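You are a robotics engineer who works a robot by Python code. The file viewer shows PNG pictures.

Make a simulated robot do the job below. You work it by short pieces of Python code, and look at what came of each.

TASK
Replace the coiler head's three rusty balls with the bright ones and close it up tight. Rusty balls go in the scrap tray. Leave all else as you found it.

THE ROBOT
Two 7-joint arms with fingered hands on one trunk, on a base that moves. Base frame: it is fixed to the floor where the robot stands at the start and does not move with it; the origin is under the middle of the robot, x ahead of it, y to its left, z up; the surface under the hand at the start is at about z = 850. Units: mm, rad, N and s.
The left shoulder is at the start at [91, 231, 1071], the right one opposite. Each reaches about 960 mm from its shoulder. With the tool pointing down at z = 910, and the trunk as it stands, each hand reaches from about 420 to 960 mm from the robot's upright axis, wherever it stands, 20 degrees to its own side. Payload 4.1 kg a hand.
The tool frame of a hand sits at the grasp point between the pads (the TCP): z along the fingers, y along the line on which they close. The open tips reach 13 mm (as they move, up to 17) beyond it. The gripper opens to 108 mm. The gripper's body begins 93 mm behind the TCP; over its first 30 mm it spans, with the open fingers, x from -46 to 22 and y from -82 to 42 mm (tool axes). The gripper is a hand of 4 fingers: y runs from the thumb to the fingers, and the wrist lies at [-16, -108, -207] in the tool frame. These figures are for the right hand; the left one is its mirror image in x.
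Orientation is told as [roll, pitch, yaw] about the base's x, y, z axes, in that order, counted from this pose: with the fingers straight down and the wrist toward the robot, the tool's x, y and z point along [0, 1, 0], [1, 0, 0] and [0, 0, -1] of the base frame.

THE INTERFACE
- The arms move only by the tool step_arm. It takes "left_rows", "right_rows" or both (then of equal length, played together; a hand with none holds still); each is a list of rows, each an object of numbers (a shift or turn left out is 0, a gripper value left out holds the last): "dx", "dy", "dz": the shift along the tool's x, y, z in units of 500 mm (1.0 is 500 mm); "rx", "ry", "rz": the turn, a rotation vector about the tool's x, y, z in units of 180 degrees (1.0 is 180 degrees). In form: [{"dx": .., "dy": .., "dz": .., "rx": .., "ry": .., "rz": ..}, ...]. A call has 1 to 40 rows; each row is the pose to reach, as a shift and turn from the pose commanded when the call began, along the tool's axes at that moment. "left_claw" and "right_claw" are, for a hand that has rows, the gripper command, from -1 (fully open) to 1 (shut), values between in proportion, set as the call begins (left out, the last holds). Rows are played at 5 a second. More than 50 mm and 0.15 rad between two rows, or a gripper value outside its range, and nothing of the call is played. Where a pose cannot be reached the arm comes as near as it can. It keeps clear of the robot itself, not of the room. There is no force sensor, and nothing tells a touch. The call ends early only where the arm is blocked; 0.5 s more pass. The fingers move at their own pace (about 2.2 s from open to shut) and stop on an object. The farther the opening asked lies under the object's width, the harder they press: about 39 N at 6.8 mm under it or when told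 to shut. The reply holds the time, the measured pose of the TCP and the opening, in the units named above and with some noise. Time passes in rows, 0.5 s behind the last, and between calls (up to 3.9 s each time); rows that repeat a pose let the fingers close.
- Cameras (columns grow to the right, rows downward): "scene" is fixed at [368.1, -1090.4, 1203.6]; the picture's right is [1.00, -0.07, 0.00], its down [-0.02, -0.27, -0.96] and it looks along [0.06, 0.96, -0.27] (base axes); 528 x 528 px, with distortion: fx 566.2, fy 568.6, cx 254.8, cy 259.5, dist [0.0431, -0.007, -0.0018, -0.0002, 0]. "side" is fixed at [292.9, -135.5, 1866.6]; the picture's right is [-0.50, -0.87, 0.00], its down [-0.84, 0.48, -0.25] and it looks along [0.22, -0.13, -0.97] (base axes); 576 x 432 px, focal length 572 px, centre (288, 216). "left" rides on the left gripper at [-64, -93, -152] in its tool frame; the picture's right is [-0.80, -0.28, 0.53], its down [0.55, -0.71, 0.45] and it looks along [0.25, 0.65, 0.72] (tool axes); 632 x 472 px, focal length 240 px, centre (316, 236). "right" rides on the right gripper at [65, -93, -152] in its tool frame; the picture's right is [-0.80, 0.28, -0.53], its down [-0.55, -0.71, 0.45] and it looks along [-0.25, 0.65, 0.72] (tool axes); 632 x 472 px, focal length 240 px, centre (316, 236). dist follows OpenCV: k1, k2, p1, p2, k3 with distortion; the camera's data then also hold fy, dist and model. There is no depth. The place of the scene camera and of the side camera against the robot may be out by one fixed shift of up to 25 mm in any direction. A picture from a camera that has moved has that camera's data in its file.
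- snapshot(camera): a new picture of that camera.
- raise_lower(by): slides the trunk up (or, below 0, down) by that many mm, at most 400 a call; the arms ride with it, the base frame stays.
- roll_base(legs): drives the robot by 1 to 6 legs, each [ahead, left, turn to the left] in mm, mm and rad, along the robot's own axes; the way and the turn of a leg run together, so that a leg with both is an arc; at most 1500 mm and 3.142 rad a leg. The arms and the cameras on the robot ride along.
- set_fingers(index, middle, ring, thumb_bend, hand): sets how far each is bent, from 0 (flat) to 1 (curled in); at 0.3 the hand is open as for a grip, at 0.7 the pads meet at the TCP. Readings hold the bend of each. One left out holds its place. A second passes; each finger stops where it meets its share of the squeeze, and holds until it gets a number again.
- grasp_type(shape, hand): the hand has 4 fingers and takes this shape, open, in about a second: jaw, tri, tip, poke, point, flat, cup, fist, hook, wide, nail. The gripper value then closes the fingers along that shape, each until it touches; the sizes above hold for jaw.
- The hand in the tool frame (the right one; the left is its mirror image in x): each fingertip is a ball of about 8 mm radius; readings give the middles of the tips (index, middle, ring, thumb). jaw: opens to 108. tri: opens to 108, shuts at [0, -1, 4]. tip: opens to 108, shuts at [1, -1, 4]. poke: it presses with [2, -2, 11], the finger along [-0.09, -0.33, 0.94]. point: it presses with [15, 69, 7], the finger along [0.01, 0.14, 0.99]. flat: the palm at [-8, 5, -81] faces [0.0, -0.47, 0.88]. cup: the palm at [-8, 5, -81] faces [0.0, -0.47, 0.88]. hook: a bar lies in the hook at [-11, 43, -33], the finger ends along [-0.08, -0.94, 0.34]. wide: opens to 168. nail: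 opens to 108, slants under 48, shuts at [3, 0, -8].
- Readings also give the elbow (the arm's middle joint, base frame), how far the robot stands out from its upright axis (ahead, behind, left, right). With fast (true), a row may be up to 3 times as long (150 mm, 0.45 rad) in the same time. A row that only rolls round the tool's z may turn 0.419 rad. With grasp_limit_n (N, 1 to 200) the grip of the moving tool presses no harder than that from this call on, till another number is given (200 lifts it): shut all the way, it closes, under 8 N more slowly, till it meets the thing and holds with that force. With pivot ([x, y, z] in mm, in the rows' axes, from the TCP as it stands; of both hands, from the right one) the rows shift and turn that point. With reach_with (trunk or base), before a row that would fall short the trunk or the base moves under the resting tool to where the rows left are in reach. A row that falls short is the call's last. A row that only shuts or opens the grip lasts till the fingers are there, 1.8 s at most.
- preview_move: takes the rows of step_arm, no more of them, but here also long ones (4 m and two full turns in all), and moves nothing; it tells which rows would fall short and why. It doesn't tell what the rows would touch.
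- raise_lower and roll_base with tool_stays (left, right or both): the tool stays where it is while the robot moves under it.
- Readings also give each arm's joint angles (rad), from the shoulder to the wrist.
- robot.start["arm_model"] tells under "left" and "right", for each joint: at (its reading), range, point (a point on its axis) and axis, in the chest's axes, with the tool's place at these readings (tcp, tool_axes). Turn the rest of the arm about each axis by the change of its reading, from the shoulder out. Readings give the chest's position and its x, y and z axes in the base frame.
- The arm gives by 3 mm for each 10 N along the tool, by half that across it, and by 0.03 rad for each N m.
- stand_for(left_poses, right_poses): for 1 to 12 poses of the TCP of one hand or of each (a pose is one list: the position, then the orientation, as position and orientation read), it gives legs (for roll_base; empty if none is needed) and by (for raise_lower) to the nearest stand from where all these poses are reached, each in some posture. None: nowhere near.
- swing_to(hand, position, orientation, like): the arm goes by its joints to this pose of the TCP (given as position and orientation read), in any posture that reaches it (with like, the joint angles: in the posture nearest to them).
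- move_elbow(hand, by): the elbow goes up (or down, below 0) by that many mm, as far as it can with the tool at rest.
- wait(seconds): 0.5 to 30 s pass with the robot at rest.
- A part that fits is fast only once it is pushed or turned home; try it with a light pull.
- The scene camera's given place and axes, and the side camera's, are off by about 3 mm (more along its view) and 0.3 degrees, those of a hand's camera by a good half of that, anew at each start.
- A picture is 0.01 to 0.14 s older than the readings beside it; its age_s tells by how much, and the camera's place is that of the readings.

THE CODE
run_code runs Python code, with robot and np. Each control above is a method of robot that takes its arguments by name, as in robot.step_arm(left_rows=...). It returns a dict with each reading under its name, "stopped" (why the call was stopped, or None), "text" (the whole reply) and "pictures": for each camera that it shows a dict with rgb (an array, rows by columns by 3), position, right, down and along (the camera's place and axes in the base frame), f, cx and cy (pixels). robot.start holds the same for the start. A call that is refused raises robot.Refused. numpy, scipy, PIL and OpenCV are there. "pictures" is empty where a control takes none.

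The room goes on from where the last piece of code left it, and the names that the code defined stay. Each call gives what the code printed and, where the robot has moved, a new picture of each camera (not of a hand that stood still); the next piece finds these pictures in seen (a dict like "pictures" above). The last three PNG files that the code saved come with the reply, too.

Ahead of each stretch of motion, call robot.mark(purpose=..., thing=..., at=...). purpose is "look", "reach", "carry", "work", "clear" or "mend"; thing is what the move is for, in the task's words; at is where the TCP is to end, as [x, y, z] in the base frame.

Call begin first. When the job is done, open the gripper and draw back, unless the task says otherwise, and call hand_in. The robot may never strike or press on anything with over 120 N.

Request:
begin()

```text
The code runs in /workdir/runs/start0.
t: 0.0
left_position: [672.2, -56.2, 1066.6]
left_orientation: [0.001, 0.002, 0.0]
left_gripper_width: 107.7
left_shape: jaw
left_bend: [0.3, 0.3, 0.3, 0.3]
left_fingertips: [[-8.9, 61.2, 3.7], [10.7, 61.5, 3.8], [27.9, 62.0, 0.7], [7.6, -61.3, 1.6]]
left_joint angles: [1.906, 0.588, -1.227, 1.251, -1.803, 1.506, -2.068]
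left_elbow: [440.5, 266.2, 1221.7]
right_position: [367.6, -565.9, 1084.6]
right_orientation: [0.003, 0.002, -0.001]
right_gripper_width: 107.4
right_shape: jaw
right_bend: [0.3, 0.3, 0.3, 0.3]
right_fingertips: [[8.2, 61.1, 3.6], [-10.4, 62.2, 3.7], [-27.8, 61.8, -0.6], [-7.8, -61.7, 1.6]]
right_joint angles: [-0.284, 1.456, 1.183, 2.129, 1.703, -1.803, 0.421]
right_elbow: [39.2, -620.5, 1030.3]
trunk travel left (down, up): [-550.0, 390.0]
robot x, y, heading: [-2.5, 2.6, 0.004]
stands out: [754.0, 289.0, 336.0, 692.0]
chest position: [2.8, -1.6, 1042.4]
chest axes: [[1.0, 0.0, -0.0032], [0.0, 1.0, 0.0023], [0.0032, -0.0023, 1.0]]
at 0 s; pictures: scene, right, left, side
```

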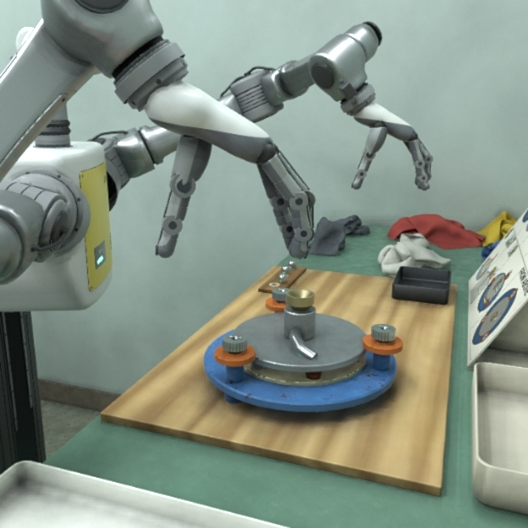

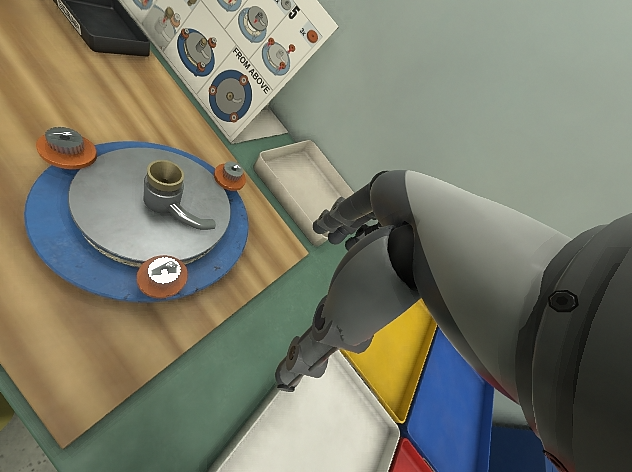

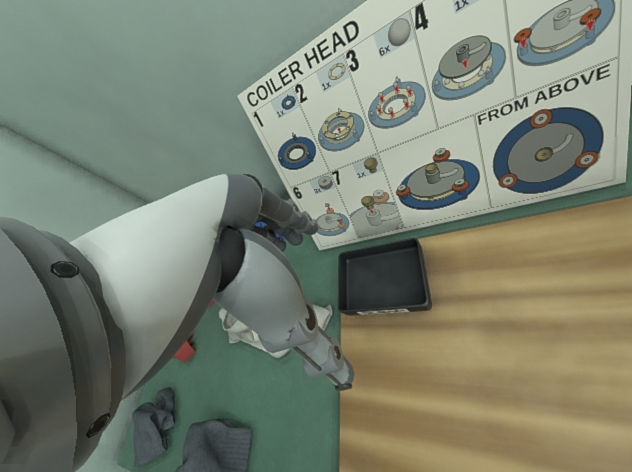

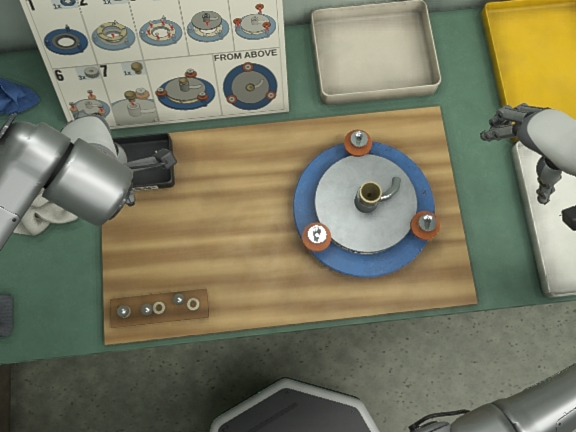

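```python
import numpy as np, cv2
from PIL import Image
S=robot.start
print(S.keys())
for k,p in S['pictures'].items():
    print(k,{a:(b if a!='rgb' else b.shape) for a,b in p.items()})
def crop(p,x0,y0,x1,y1,s,name):
    im=Image.fromarray(p['rgb'][y0:y1,x0:x1]).resize(((x1-x0)*s,(y1-y0)*s),Image.LANCZOS); im.save(name)
P=S['pictures']
crop(P['left'],230,0,632,260,4,'a.png')
crop(P['side'],20,0,300,130,5,'b.png')
crop(P['scene'],190,250,420,420,6,'c.png')
print(S['arm_model'])
```

```text
dict_keys(['stopped', 'text', 't', 'left_position', 'left_orientation', 'left_gripper_width', 'left_shape', 'left_bend', 'left_fingertips', 'left_joint angles', 'left_elbow', 'right_position', 'right_orientation', 'right_gripper_width', 'right_shape', 'right_bend', 'right_fingertips', 'right_joint angles', 'right_elbow', 'trunk travel left (down, up)', 'robot x, y, heading', 'stands out', 'chest position', 'chest axes', 'pictures', 'arm_model'])
scene {'position': array([  368.1, -1090.4,  1203.6]), 'right': array([ 0.9979, -0.0651,  0.    ]), 'down': array([-0.0177, -0.2711, -0.9624]), 'along': array([ 0.0626,  0.9604, -0.2716]), 'f': 566.2, 'cx': 254.8, 'cy': 259.5, 'fy': 568.6, 'dist': array([ 0.0431, -0.007 , -0.0018, -0.0002,  0.    ]), 'model': 'radial', 'age_s': 0.05, 'rgb': (528, 528, 3)}
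right {'position': array([ 274.5, -502.1, 1237.1]), 'right': array([ 0.2839, -0.798 ,  0.5315]), 'down': array([-0.7067, -0.5489, -0.4464]), 'along': array([ 0.6481, -0.2488, -0.7198]), 'f': 240.3, 'cx': 316.0, 'cy': 236.0, 'age_s': 0.025, 'rgb': (472, 632, 3)}
left {'position': array([ 579.9, -120.7, 1219.7]), 'right': array([-0.2826, -0.7971, -0.5336]), 'down': array([-0.7054,  0.5497, -0.4476]), 'along': array([ 0.6501,  0.2499, -0.7176]), 'f': 240.3, 'cx': 316.0, 'cy': 236.0, 'age_s': 0.044, 'rgb': (472, 632, 3)}
side {'position': array([ 292.9, -135.5, 1866.6]), 'right': array([-0.5001, -0.866 ,  0.    ]), 'down': array([-0.8374,  0.4835, -0.2549]), 'along': array([ 0.2207, -0.1274, -0.967 ]), 'f': 571.9, 'cx': 288.0, 'cy': 216.0, 'age_s': 0.023, 'rgb': (432, 576, 3)}
{'left': {'at': [1.90625, 0.58818, -1.22697, 1.2507, -1.80327, 1.50535, -2.06839], 'range': [[-1.15192, 2.96706], [-0.40143, 2.56563], [-2.56563, 2.56563], [0.03491, 2.51327], [-2.86234, 2.86234], [-2.00713, 2.00713], [-3.00197, 3.00197]], 'point': [[66.7, 168.0, 0.1], [87.1, 233.1, 27.7], [191.0, 253.7, 72.2], [437.8, 270.7, 180.2], [507.6, 193.3, 215.9], [556.0, -34.6, 235.1], [589.4, -34.7, 191.4]], 'axis': [[0.0009, -0.956, -0.2934], [-0.3321, -0.277, 0.9017], [-0.9041, -0.1791, -0.388], [0.4033, -0.0573, -0.9133], [-0.4186, 0.8759, -0.2399], [0.6989, 0.4794, 0.5308], [-0.606, 0.0028, 0.7954]], 'slides': [False, False, False, False, False, False, False], 'tcp': [665.4, -51.5, 28.8], 'tool_axes': [[-0.0001, 1.0, -0.0036], [1.0, 0.0001, 0.0053], [0.0053, -0.0036, -1.0]]}, 'right': {'at': [-0.28449, 1.45578, 1.18316, 2.12843, 1.70431, -1.8031, 0.4201], 'range': [[-1.15192, 2.96706], [-0.40143, 2.56563], [-2.56563, 2.56563], [0.03491, 2.51327], [-2.86234, 2.86234], [-2.00713, 2.00713], [-3.00197, 3.00197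]], 'point': [[66.7, -163.3, 0.9], [60.6, -236.6, 1.9], [47.6, -350.2, -9.3], [36.2, -619.8, -10.6], [103.1, -606.5, 76.1], [251.6, -576.3, 254.1], [284.9, -576.5, 210.3]], 'axis': [[-0.0009, -0.9547, 0.2977], [-0.9606, 0.0836, 0.2649], [-0.1129, -0.9888, -0.0974], [-0.7934, 0.0307, 0.6079], [0.5672, 0.3995, 0.7202], [0.3244, -0.9122, 0.2505], [0.6061, -0.0029, -0.7954]], 'slides': [False, False, False, False, False, False, False], 'tcp': [360.9, -560.9, 47.6], 'tool_axes': [[0.0001, 1.0, -0.0036], [1.0, -0.0001, 0.0054], [0.0054, -0.0036, -1.0]]}}
at 0 s; pictures: a.png, b.png, c.png
```

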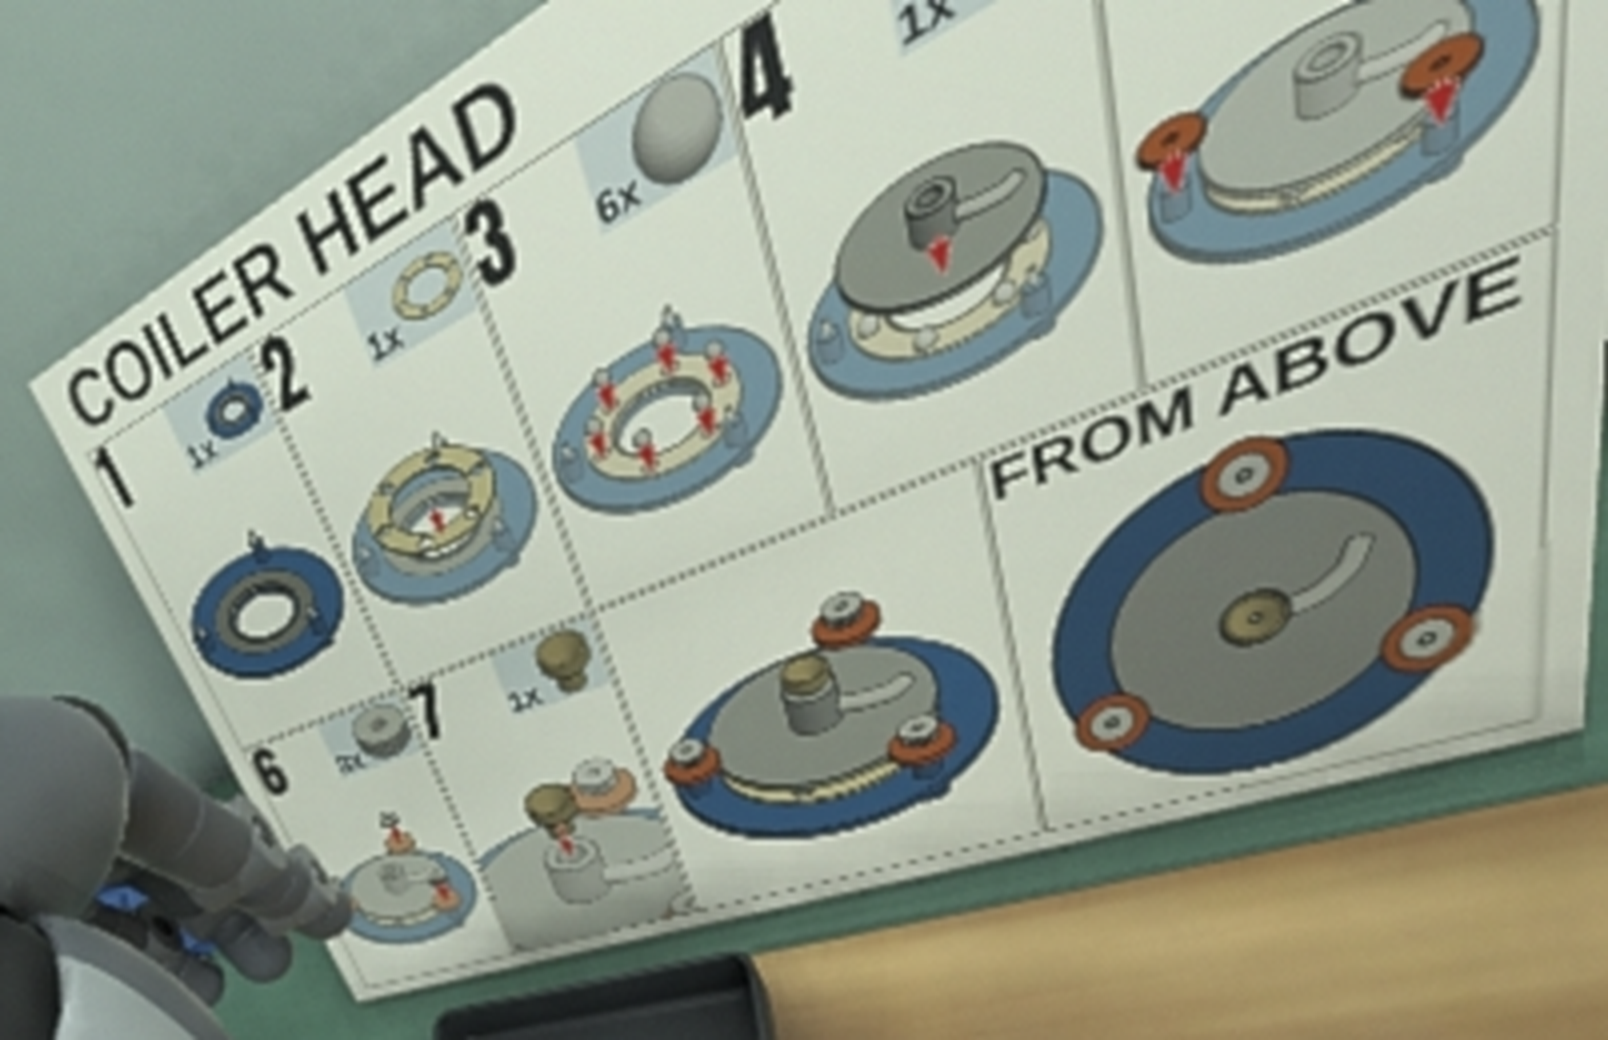

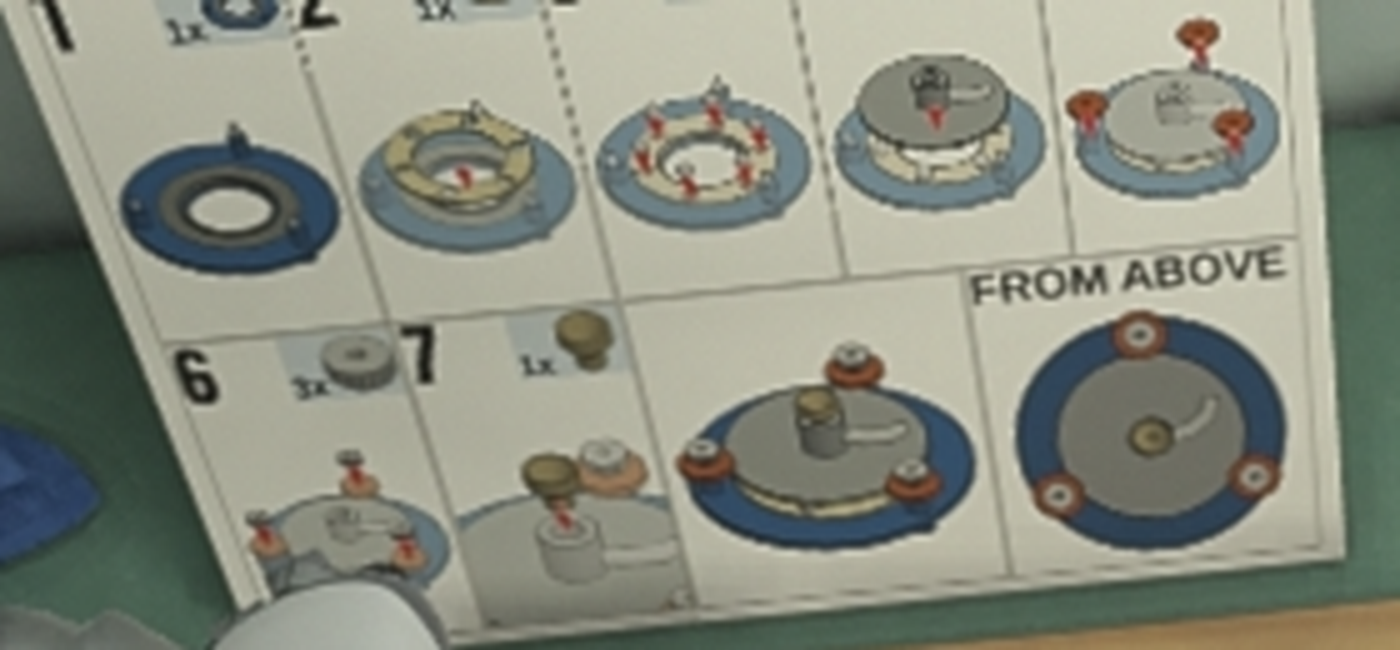

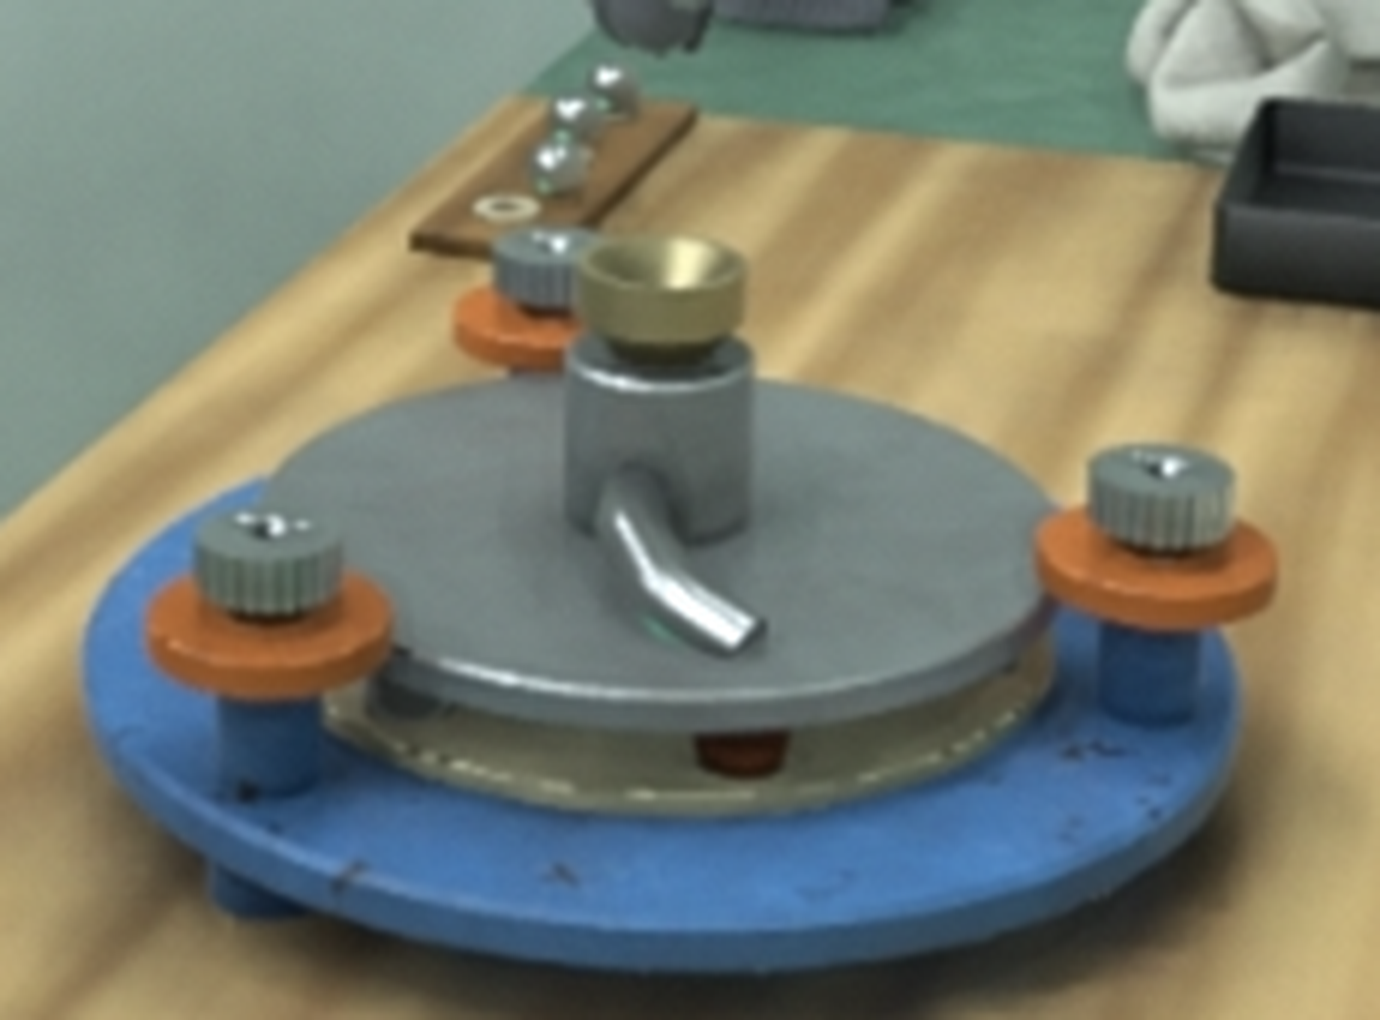

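```python
crop(P['right'],10,110,270,320,6,'a.png')
crop(P['side'],280,115,450,290,8,'b.png')
crop(P['side'],95,270,225,345,10,'c.png')
```

```text
at 0 s; pictures: a.png, b.png, c.png
```

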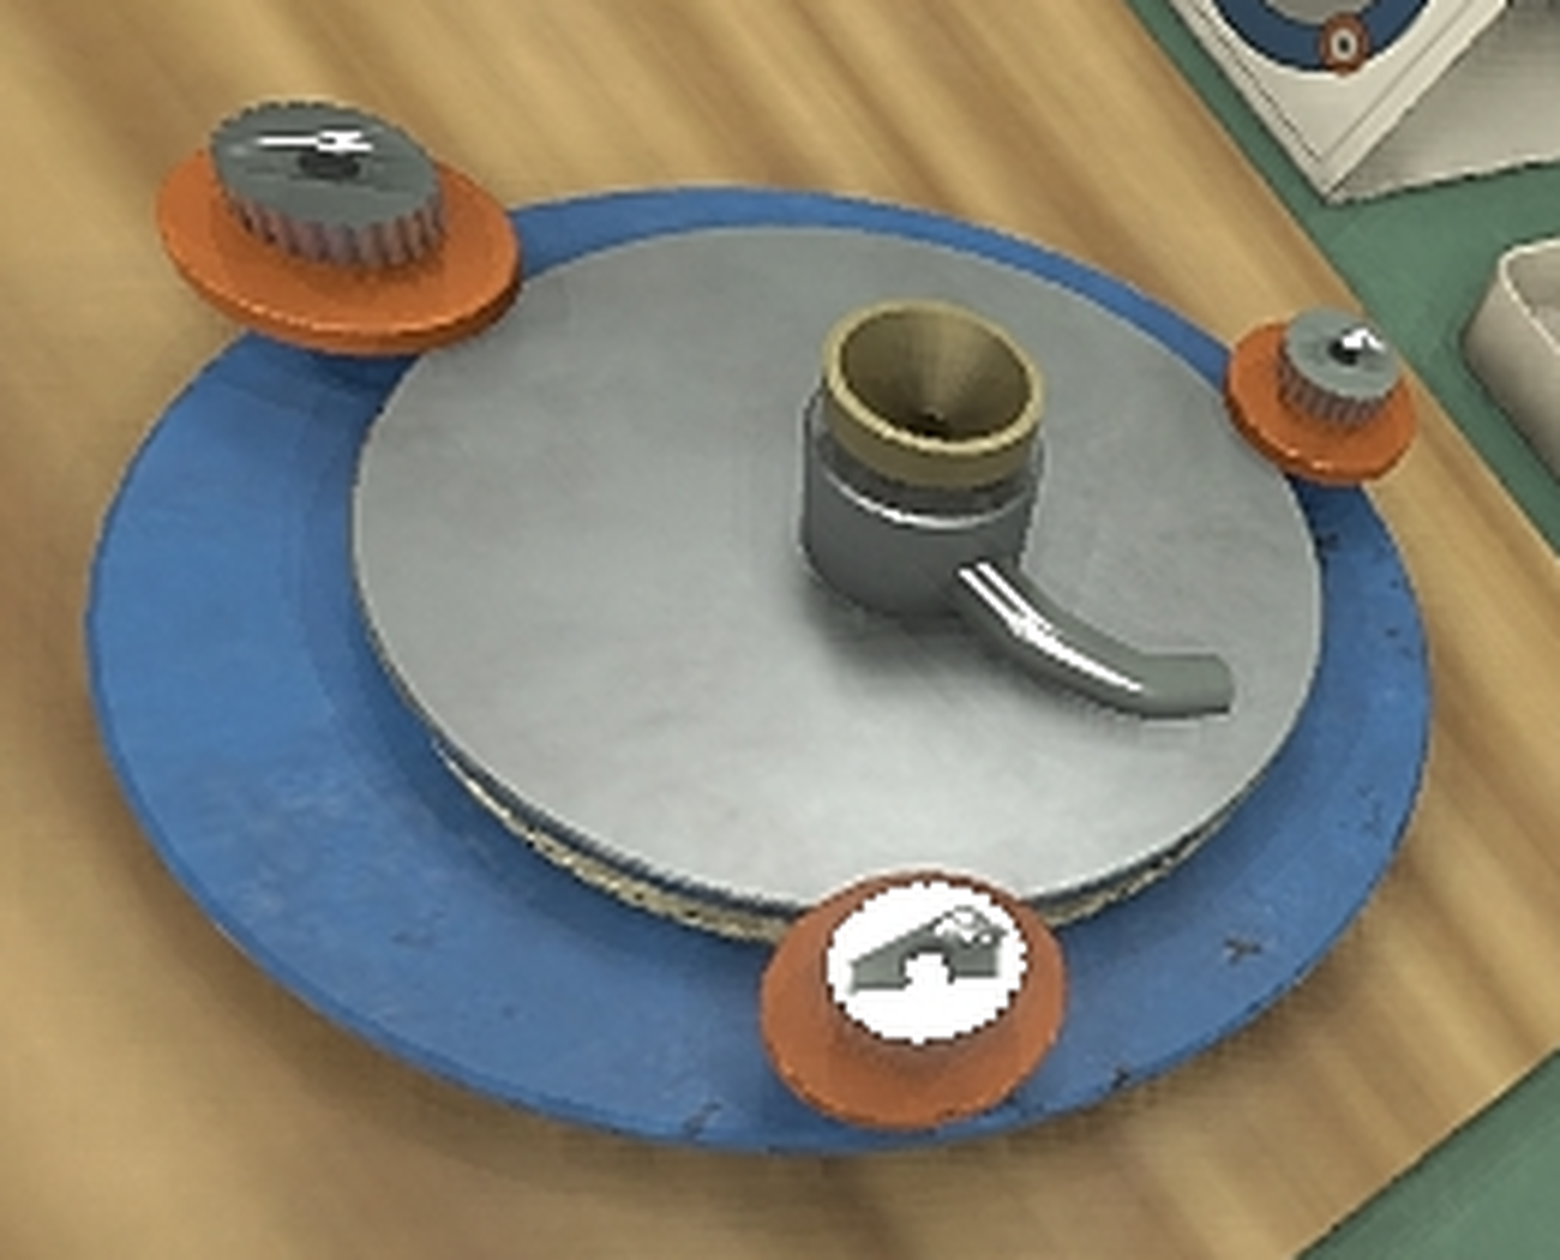

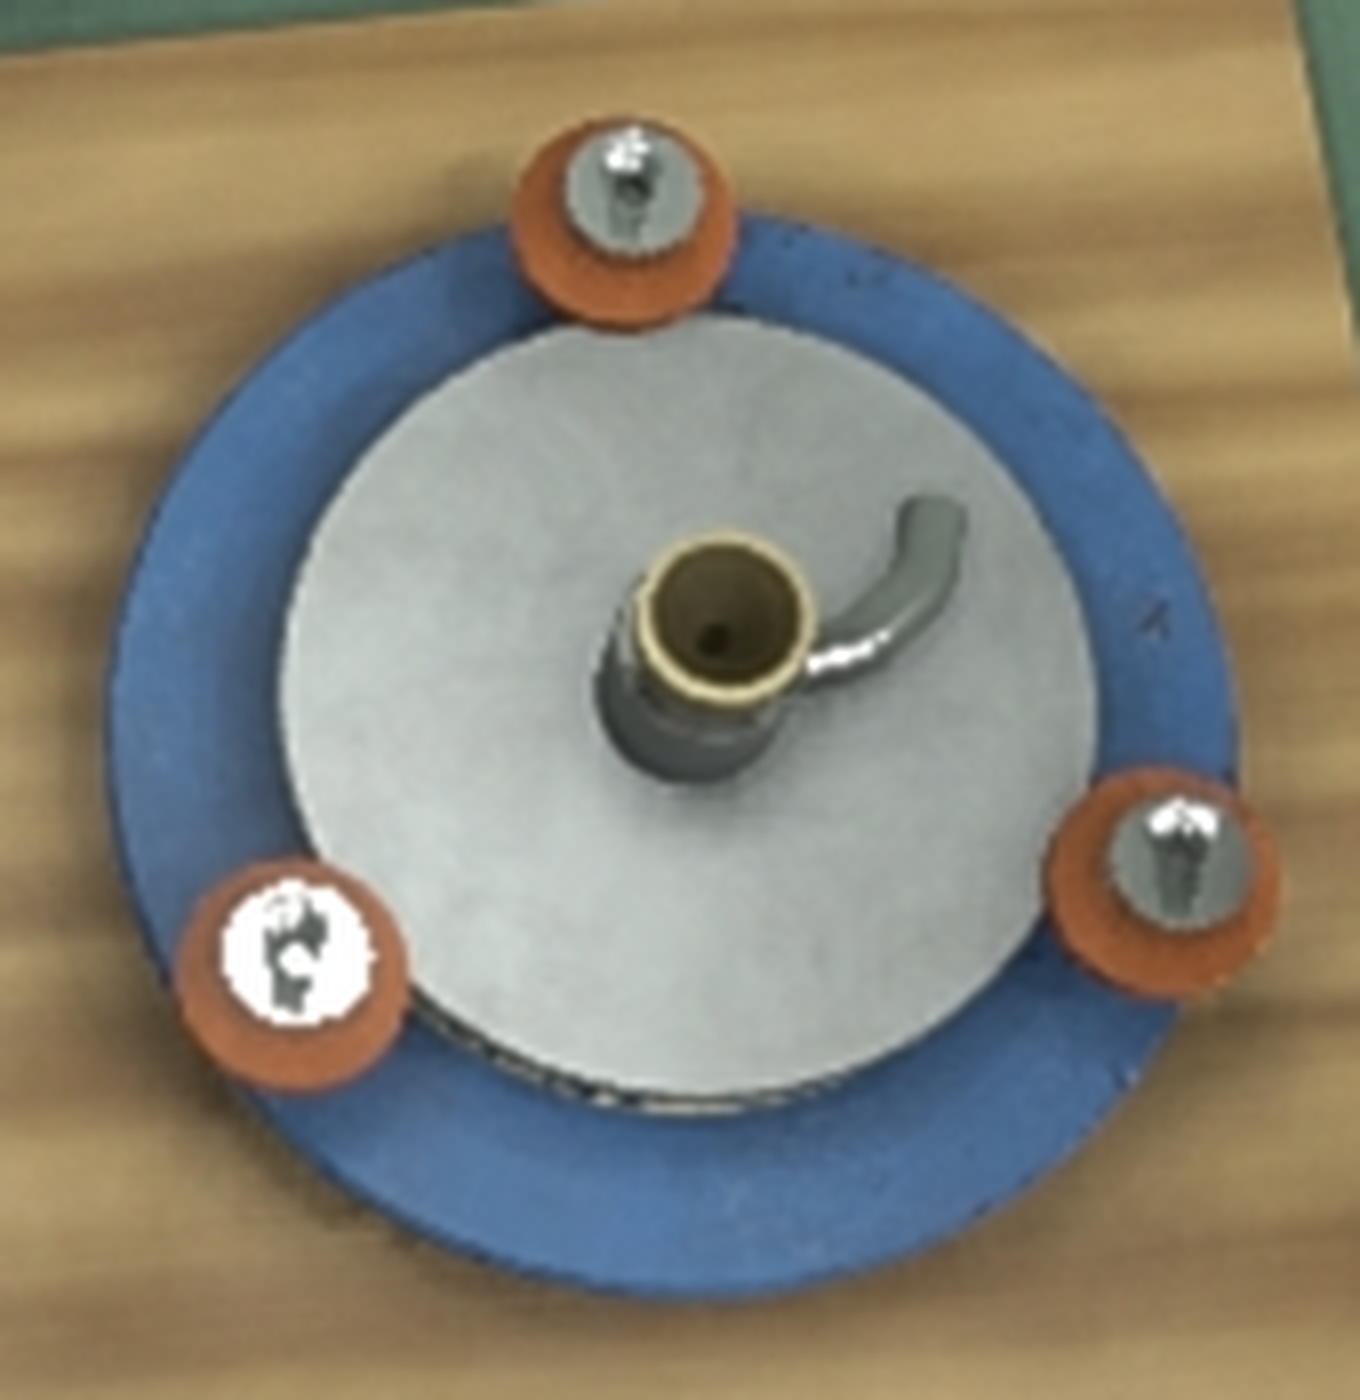

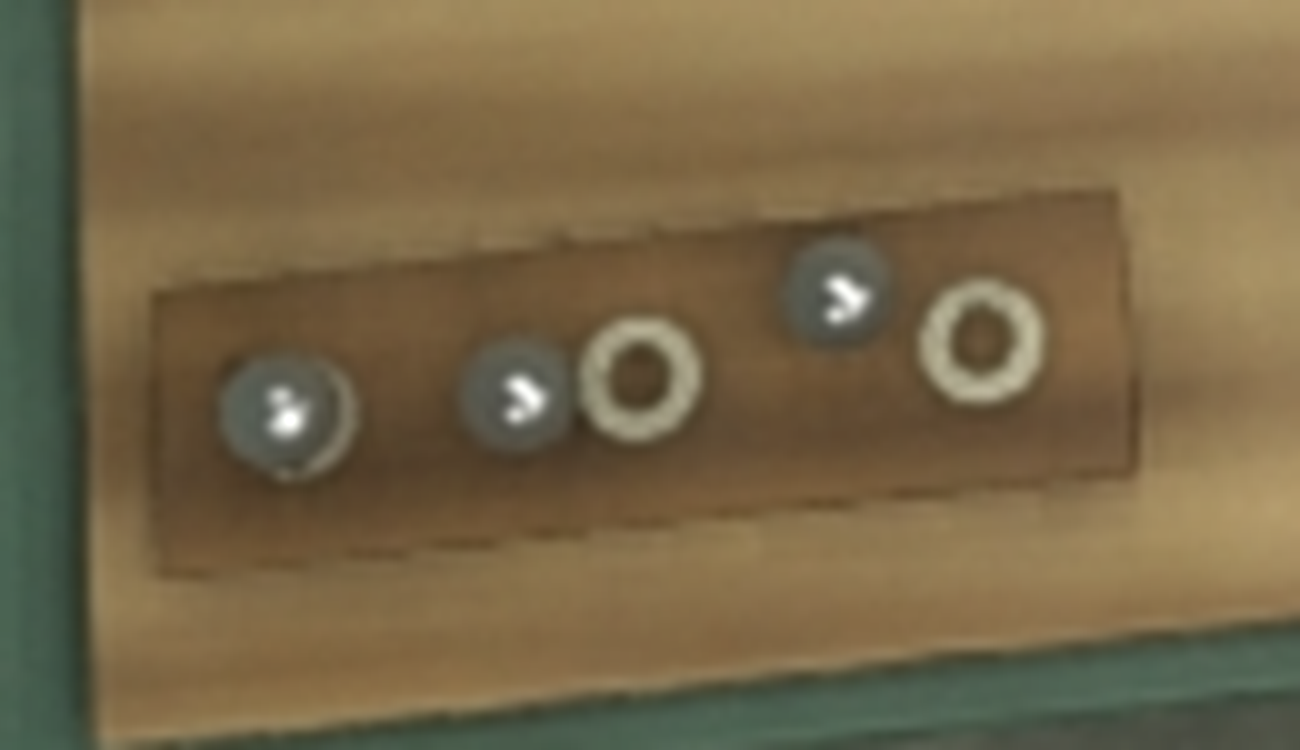

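```python
from scipy.optimize import least_squares
from scipy.spatial.transform import Rotation as Rot
def camR(p): return np.array([p['right'],p['down'],p['along']],float)
def proj(p,X,sh=np.zeros(3)):
    X=np.atleast_2d(np.array(X,float)); q=(X-(np.array(p['position'])+sh))@camR(p).T
    x=q[:,0]/q[:,2]; y=q[:,1]/q[:,2]
    if 'dist' in p and p.get('dist') is not None:
        k1,k2,p1,p2,k3=p['dist']; r2=x*x+y*y; d=1+k1*r2+k2*r2*r2+k3*r2**3
        x,y=x*d+2*p1*x*y+p2*(r2+2*x*x), y*d+p1*(r2+2*y*y)+2*p2*x*y
    return np.c_[p['cx']+p['f']*x,p['cy']+p.get('fy',p['f'])*y]
def ray(p,uv):
    x=(uv[0]-p['cx'])/p['f']; y=(uv[1]-p['cy'])/p.get('fy',p['f'])
    if 'dist' in p and p.get('dist') is not None:
        x,y=cv2.undistortPoints(np.array([[[x,y]]],float),np.eye(3),np.array(p['dist']))[0,0]
    d=np.array([x,y,1.])@camR(p); return d/np.linalg.norm(d)
def onz(p,uv,z,sh=np.zeros(3)):
    d=ray(p,uv); o=np.array(p['position'])+sh; return o+d*(z-o[2])/d[2]
obs={'A':dict(right=(64.2,137.5),side=(317.25,234),scene=(282.5,290.8)),
'B':dict(right=(233.7,169.2),side=(359.1,138.5),scene=(383.7,328)),
'C':dict(right=(164.5,270.3),side=(427.5,222.75),scene=(234.7,339.2)),
'T':dict(right=(165.5,173),side=(370.6,192.25),scene=(300.5,293.7))}
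def res(v):
    sh=v[:3]; r=[]
    for i,(k,o) in enumerate(obs.items()):
        X=v[3+3*i:6+3*i]
        for c,uv in o.items():
            r+=list(proj(P[c],X,sh if c!='right' else np.zeros(3))[0]-uv)
    return r
v0=np.r_[0,0,0,np.tile([450,-350,900],4)].astype(float)
s=least_squares(res,v0); print(s.x.reshape(-1,3).round(1)); print(np.round(s.fun,1))
print(np.sqrt(np.diag(np.linalg.inv(s.jac.T@s.jac))).round(1).reshape(-1,3))
```

```text
[[ -11.3    4.3   14.2]
 [ 448.  -282.   940.5]
 [ 559.7 -434.9  940.7]
 [ 372.  -455.1  940.1]
 [ 459.6 -390.6  973. ]]
[ 0.2  0.1 -1.2 -1.8 -2.   0.1  0.3 -0.1 -0.9 -1.9 -1.6  0.5 -0.4  0.1
 -0.9 -2.3 -1.4  0.2  0.  -0.1 -1.  -2.2 -1.9  0.5]
[[1.9 1.5 3.1]
 [1.9 2.2 3.1]
 [2.2 1.5 3. ]
 [1.7 1.2 3.4]
 [2.1 1.5 3.2]]
at 0 s; pictures: none, as the robot has not moved
```

```python
def snap(c,n=1):
    ps=[robot.snapshot(camera=c)['pictures'][c] for i in range(n)]
    p=dict(ps[0]); p['rgb']=np.mean([q['rgb'] for q in ps],0).round().astype(np.uint8)
    for k in ['position','right','down','along']: p[k]=np.mean([q[k] for q in ps],0)
    p['name']=c
    return p
r=robot.snapshot(camera='side'); print({k:v for k,v in r.items() if k!='pictures'})
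P0={c:snap(c,6) for c in ['scene','side','right','left']}
for c in P0: print(c,P0[c]['position'],P0[c]['along'])
crop(P0['scene'],190,250,420,420,7,'a.png')
crop(P0['left'],320,225,450,330,8,'b.png')
crop(P0['right'],30,0,340,150,5,'c.png')
```

```text
{'stopped': None, 'text': 'taken', 'taken': ''}
scene [  368.1 -1090.4  1203.6] [ 0.0626  0.9604 -0.2716]
side [ 292.9 -135.5 1866.6] [ 0.2207 -0.1274 -0.967 ]
right [ 274.5 -502.1 1237.1] [ 0.6481 -0.2488 -0.7198]
left [ 579.9 -120.7 1219.7] [ 0.6501  0.2499 -0.7176]
at 0 s; pictures: a.png, b.png, c.png
```

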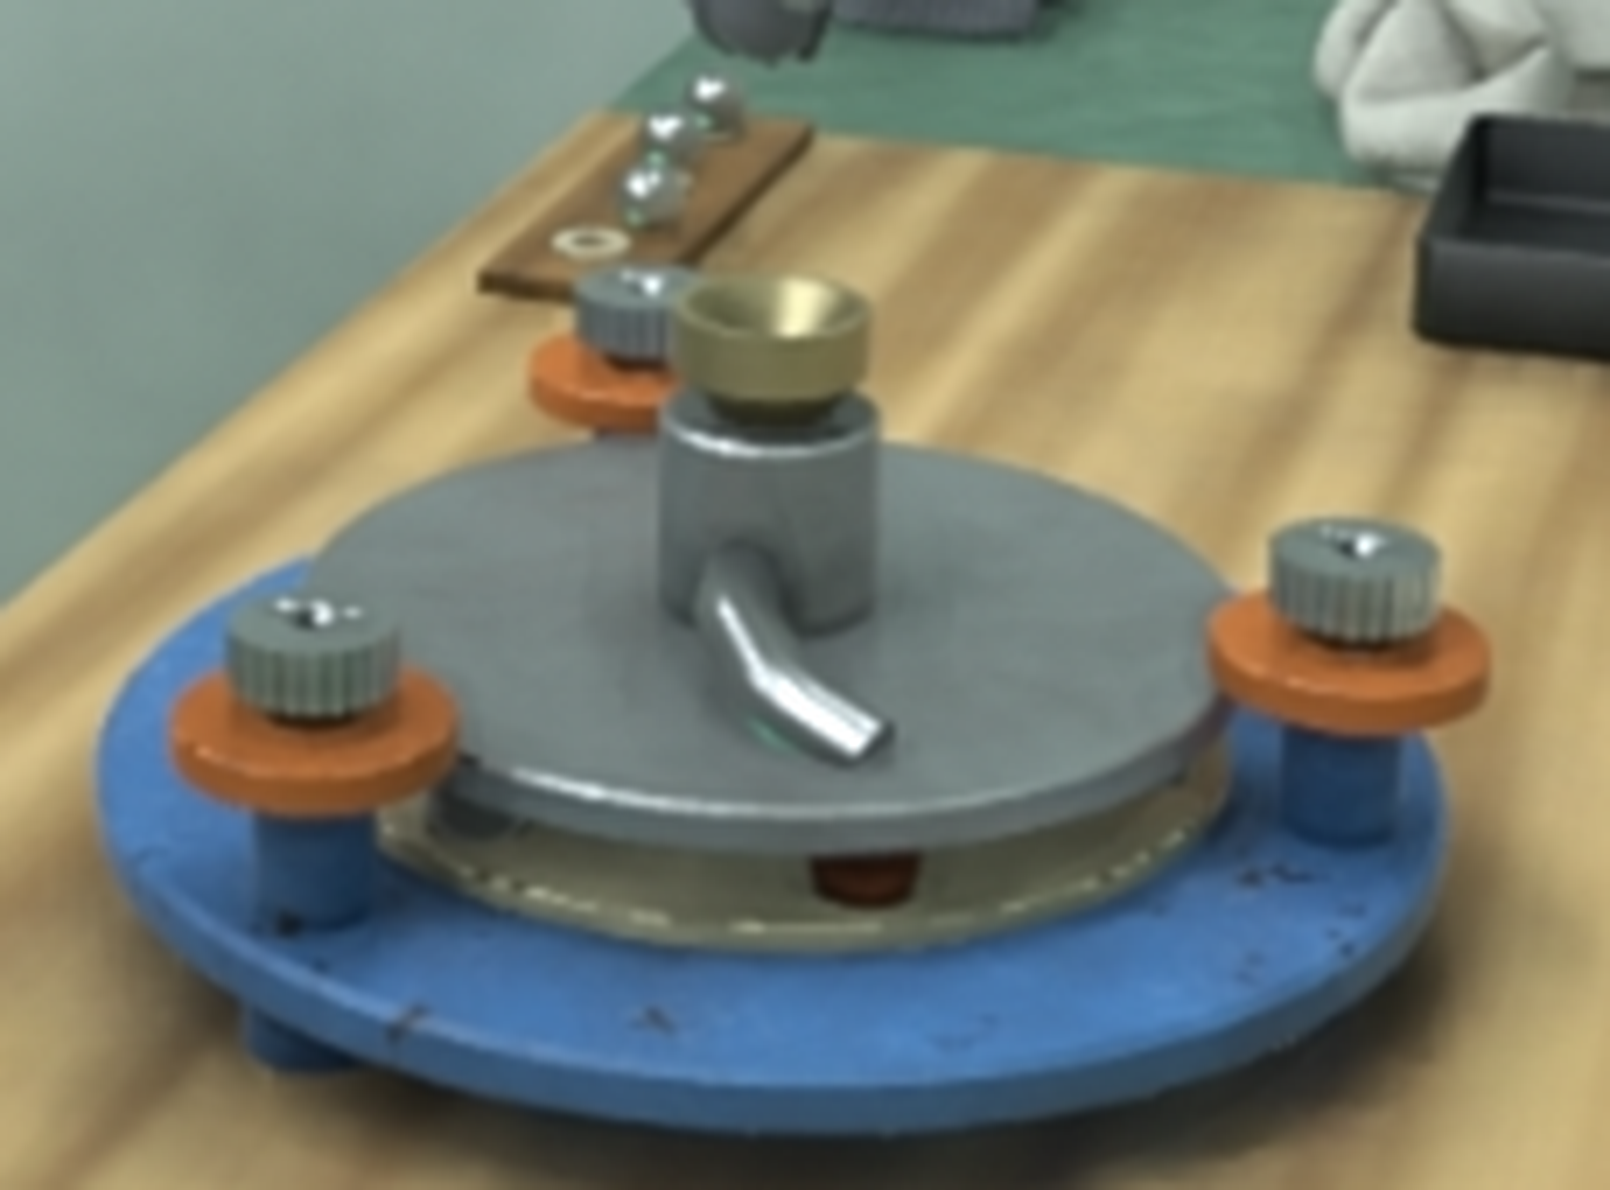

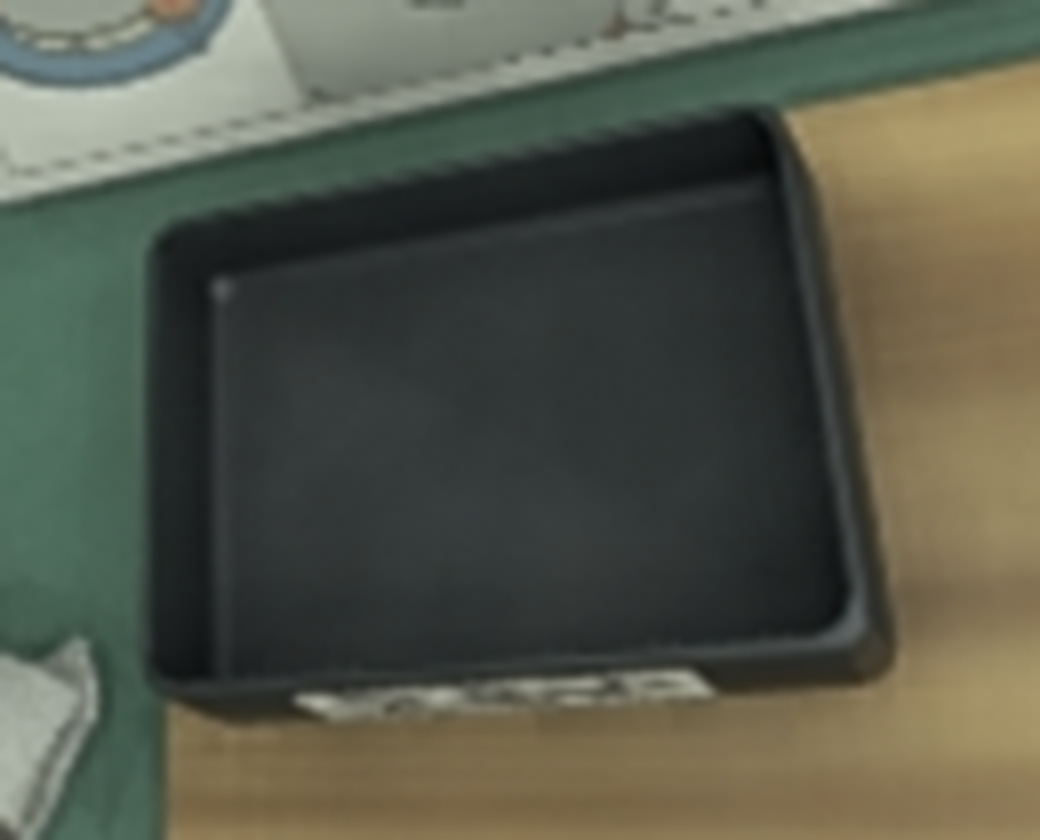

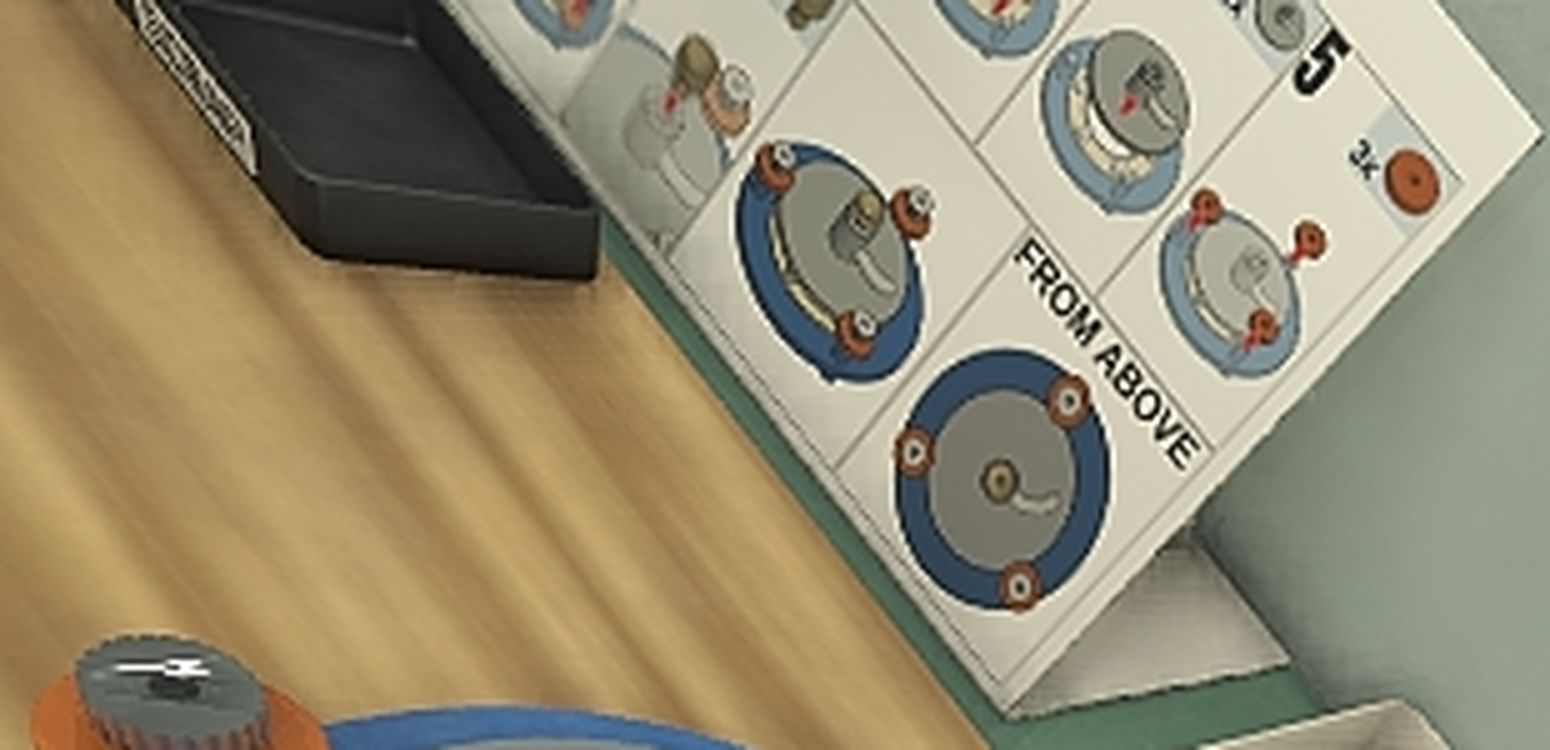

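```python
def grid_crop(p,x0,y0,x1,y1,s,name=None,over=None):
    a=cv2.resize(p['rgb'][y0:y1,x0:x1],None,fx=s,fy=s,interpolation=cv2.INTER_CUBIC)
    a=np.ascontiguousarray(a)
    if over:
        for pts,col in over:
            for u,v in np.atleast_2d(pts):
                cv2.circle(a,(int(round((u-x0)*s)),int(round((v-y0)*s))),1,col,-1)
    if name: Image.fromarray(a).save(name)
    return a
def tiles(lst,name,h=14,s=12,cols=4):
    T=[]
    for p,uv in lst:
        u,v=int(round(uv[0])),int(round(uv[1]))
        im=cv2.copyMakeBorder(p['rgb'],h,h,h,h,cv2.BORDER_CONSTANT)
        a=np.ascontiguousarray(cv2.resize(im[v:v+2*h,u:u+2*h],None,fx=s,fy=s,interpolation=cv2.INTER_CUBIC))
        c=(int((uv[0]-u+h)*s),int((uv[1]-v+h)*s))
        cv2.drawMarker(a,c,(255,0,0),cv2.MARKER_CROSS,12,1)
        cv2.putText(a,'%.1f,%.1f'%tuple(uv),(3,14),0,0.5,(255,255,0),1)
        T.append(a)
    while len(T)%cols: T.append(np.zeros_like(T[0]))
    Image.fromarray(np.vstack([np.hstack(T[i:i+cols]) for i in range(0,len(T),cols)])).save(name)
obs.update({'bNR':dict(side=(478,304),scene=(100,415),right=(62,448)),
'bFR':dict(side=(440,106),scene=(441,489),right=(308,254)),
'bNL':dict(side=(105,343),scene=(275,266)),
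'pBR':dict(side=(288.5,111.5),right=(232.3,143.4),left=(626.5,182.5),scene=(468,366)),
'pT':dict(side=(250,87.2),left=(544,154),right=(229.8,96.2)),
'p1':dict(side=(248,66.8),left=(541,118.7),right=(243.8,80.2)),
'p2':dict(side=(270.8,95.4),left=(586.7,159.5),right=(233.8,117.4)),
'p3':dict(side=(231.6,99),left=(508.2,180.5),right=(212.6,90.4))})
tiles([(P0[c],uv) for k in ['bNR','bFR','bNL','pBR'] for c,uv in obs[k].items()],'a.png')
```

```text
at 0 s; pictures: a.png
```

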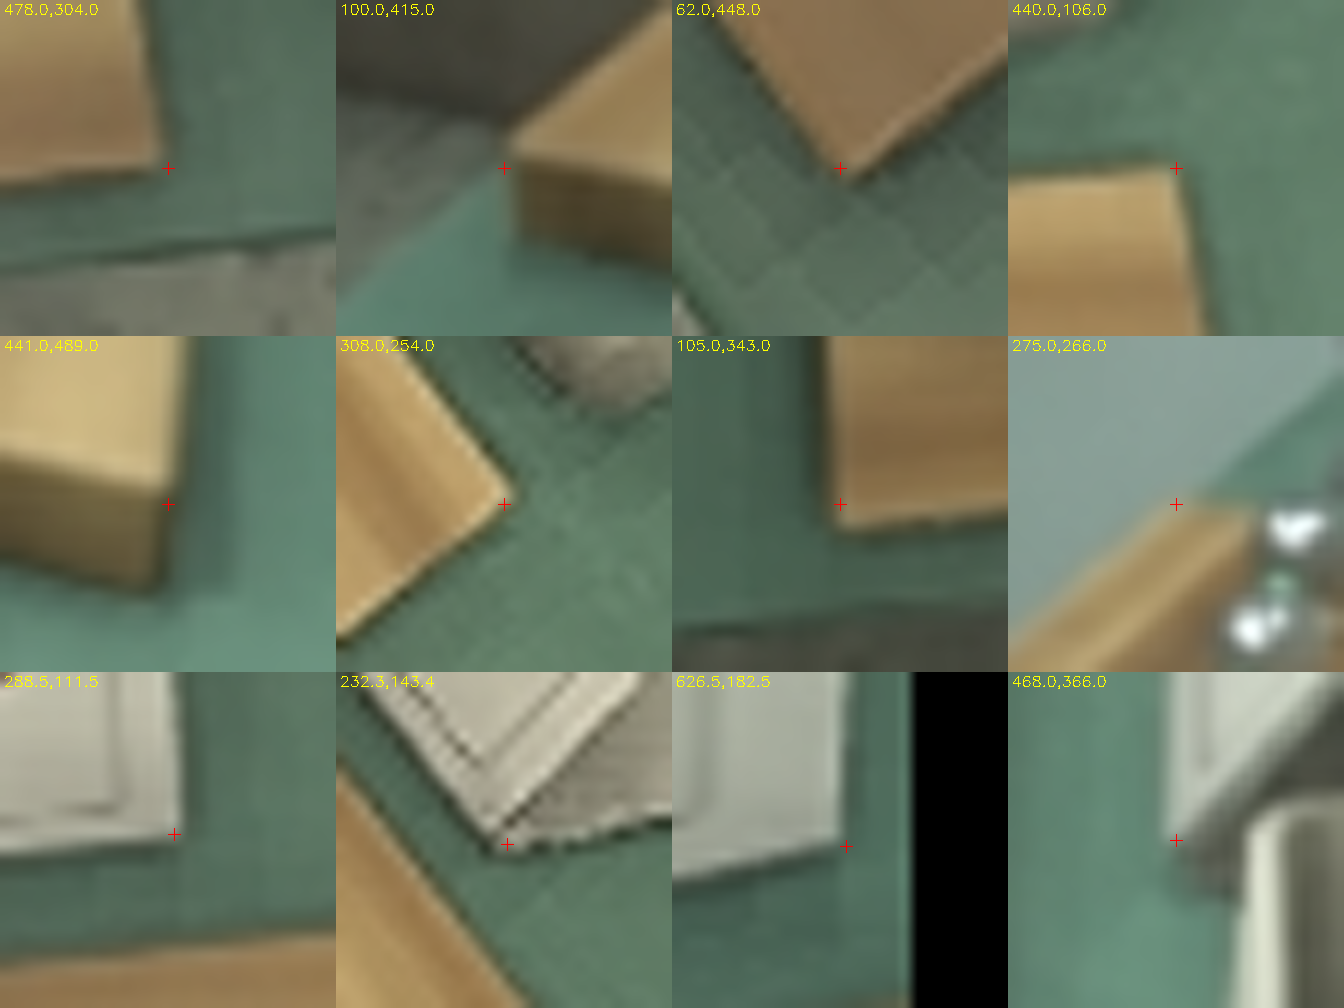

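```python
obs['bNR']=dict(side=(477.4,304.2),scene=(100.4,413.3),right=(62.7,449.3))
obs['bFR']=dict(side=(440.1,106.0),scene=(441.1,487.7),right=(309.0,253.4))
obs['bNL']=dict(side=(104.5,345.3),scene=(274,266.3))
obs['pBR']=dict(side=(289.4,111.7),right=(231.0,143.2),left=(626.2,182.2),scene=(467.2,366.2))
obs['b1']=dict(side=(123.2,311.2),scene=(291.8,264.0))
obs['b2']=dict(side=(146.6,309.5),scene=(285.8,269.5))
obs['b3']=dict(side=(178.9,299.3),scene=(283.3,277.5))
obs['ring3']=dict(side=(193.2,304.2),scene=(274.4,284.6))
CAMS=['scene','side','right','left']
COR={c:np.zeros(6) for c in CAMS}
def corr(p,c6):
    # c6: shift in the camera's axes (mm), turn in the camera's axes (rad)
    q=dict(p); R=camR(p); 
    U,_,Vt=np.linalg.svd(R); R=U@Vt
    q['position']=np.array(p['position'])+c6[:3]@R
    R2=Rot.from_rotvec(c6[3:]).as_matrix().T@R
    q['right'],q['down'],q['along']=R2
    return q
keys=list(obs)
def unpack(v):
    sh=v[:3]; C={}
    for i,c in enumerate(CAMS):
        c6=v[3+6*i:9+6*i].copy()
        if c in('scene','side'): c6[:3]+=camR(P0[c])@sh
        C[c]=c6
    return sh,C,v[27:].reshape(-1,3)
def res(v):
    sh,C,X=unpack(v); r=[]
    Q={c:corr(P0[c],C[c]) for c in CAMS}
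    for k,x in zip(keys,X):
        for c,uv in obs[k].items(): r+=list((proj(Q[c],x)[0]-uv)/0.35)
    for i,c in enumerate(CAMS):
        f=1 if c in('scene','side') else 0.6
        r+=list(v[3+6*i:9+6*i]/(f*np.array([2,2,4,.004,.004,.004])))
    r+=list(sh/14)
    Z=dict(zip(keys,X))
    r+=[(Z['A'][2]-Z['B'][2])/.2,(Z['A'][2]-Z['C'][2])/.2,(Z['bNR'][2]-Z['bFR'][2])/.2,(Z['bNR'][2]-Z['bNL'][2])/.2]
    return np.array(r)
v0=np.r_[np.zeros(27),np.concatenate([onz(P0['side'],obs[k]['side'],900) for k in keys])]
s=least_squares(res,v0,x_scale='jac'); sh,C,X=unpack(s.x)
sd=np.sqrt(np.diag(np.linalg.inv(s.jac.T@s.jac)))
print(sh.round(1),s.cost); 
for c in CAMS: print(c,C[c].round(4))
for k,x,e in zip(keys,X,sd[27:].reshape(-1,3)): print(k,x.round(1),e.round(1))
print(np.round(s.fun,1))
COR=C; Q0={c:corr(P0[c],C[c]) for c in CAMS}
```

```text
[-8.   3.2 10.9] 10.455706303162712
scene [-8.89150e+00 -1.11519e+01 -1.88970e+00  2.30000e-03 -3.80000e-03
  4.00000e-04]
side [ 5.58200e-01  5.18090e+00 -1.31796e+01  2.30000e-03 -2.00000e-04
 -2.80000e-03]
right [ 1.7310e-01 -3.6300e-01  1.8165e+00 -9.0000e-04  7.0000e-04  1.6000e-03]
left [ 1.3450e-01  4.0040e-01 -1.3582e+00 -5.0000e-04  9.0000e-04  2.0000e-04]
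A [ 450.1 -282.6  939.3] [1.5 1.4 1.9]
B [ 561.7 -435.3  939.3] [1.6 1.3 1.9]
C [ 373.8 -455.9  939.1] [1.5 1.3 1.9]
T [ 461.6 -391.2  971.8] [1.5 1.3 1.9]
bNR [ 213.3 -478.4  858.6] [1.6 1.3 2.1]
bFR [ 565.  -633.6  858.6] [1.6 1.6 2.1]
bNL [477.1 125.5 858.5] [1.8 2.3 2.1]
pBR [ 703.  -374.9  853.2] [1.8 1.4 2.1]
pT [ 759.9 -323.3  908. ] [2.  1.4 2.2]
p1 [ 779.8 -332.1  944.8] [2.  1.5 2. ]
p2 [ 735.  -352.9  889. ] [1.9 1.5 2.2]
p3 [ 765.  -284.7  889.2] [2.1 1.4 2.4]
b1 [509.5  67.7 879.4] [1.8 2.1 2.3]
b2 [492.3  31.5 878.3] [1.8 2.  2.3]
b3 [480.4 -25.2 878.9] [1.7 1.8 2.2]
ring3 [461.6 -42.1 870.2] [1.7 1.8 2.2]
[ 0.7  0.7 -1.5  0.7 -0.6  0.2  0.2 -0.4  0.   0.5  0.1  0.5  0.   0.2
  0.7  0.   0.4 -1.3  0.3 -0.4 -0.2 -0.2 -0.6  0.3  0.5 -0.8  0.2  0.5
 -0.5 -0.1 -0.2  0.4  0.2 -0.1  0.2  0.3  0.3  0.3  0.4 -0.6 -0.3 -0.3
 -1.  -0.1  0.2 -0.4  0.1  0.4  0.7  0.  -0.2  0.3  0.3 -0.4 -0.2 -0.2
  0.1 -0.2 -0.5  0.3  0.2 -0.3  0.   0.3  0.  -0.2  0.2  0.  -0.1  0.1
  0.2 -0.2  0.1  0.2  0.2 -0.   0.   0.   0.  -0.  -0.2 -0.5 -0.6  0.1
  0.   0.   0.  -0.  -0.3  0.  -0.4  0.6 -1.   0.1 -0.3 -0.2 -0.1  0.6
 -0.1 -0.7  0.1 -0.3  0.8 -0.4  0.3  0.7  0.1  0.3 -0.6 -0.2  0.4  0.1
 -0.6  0.2  0.8 -0.1  0.6 -0.   0.1]
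at 0 s; pictures: none, as the robot has not moved
```

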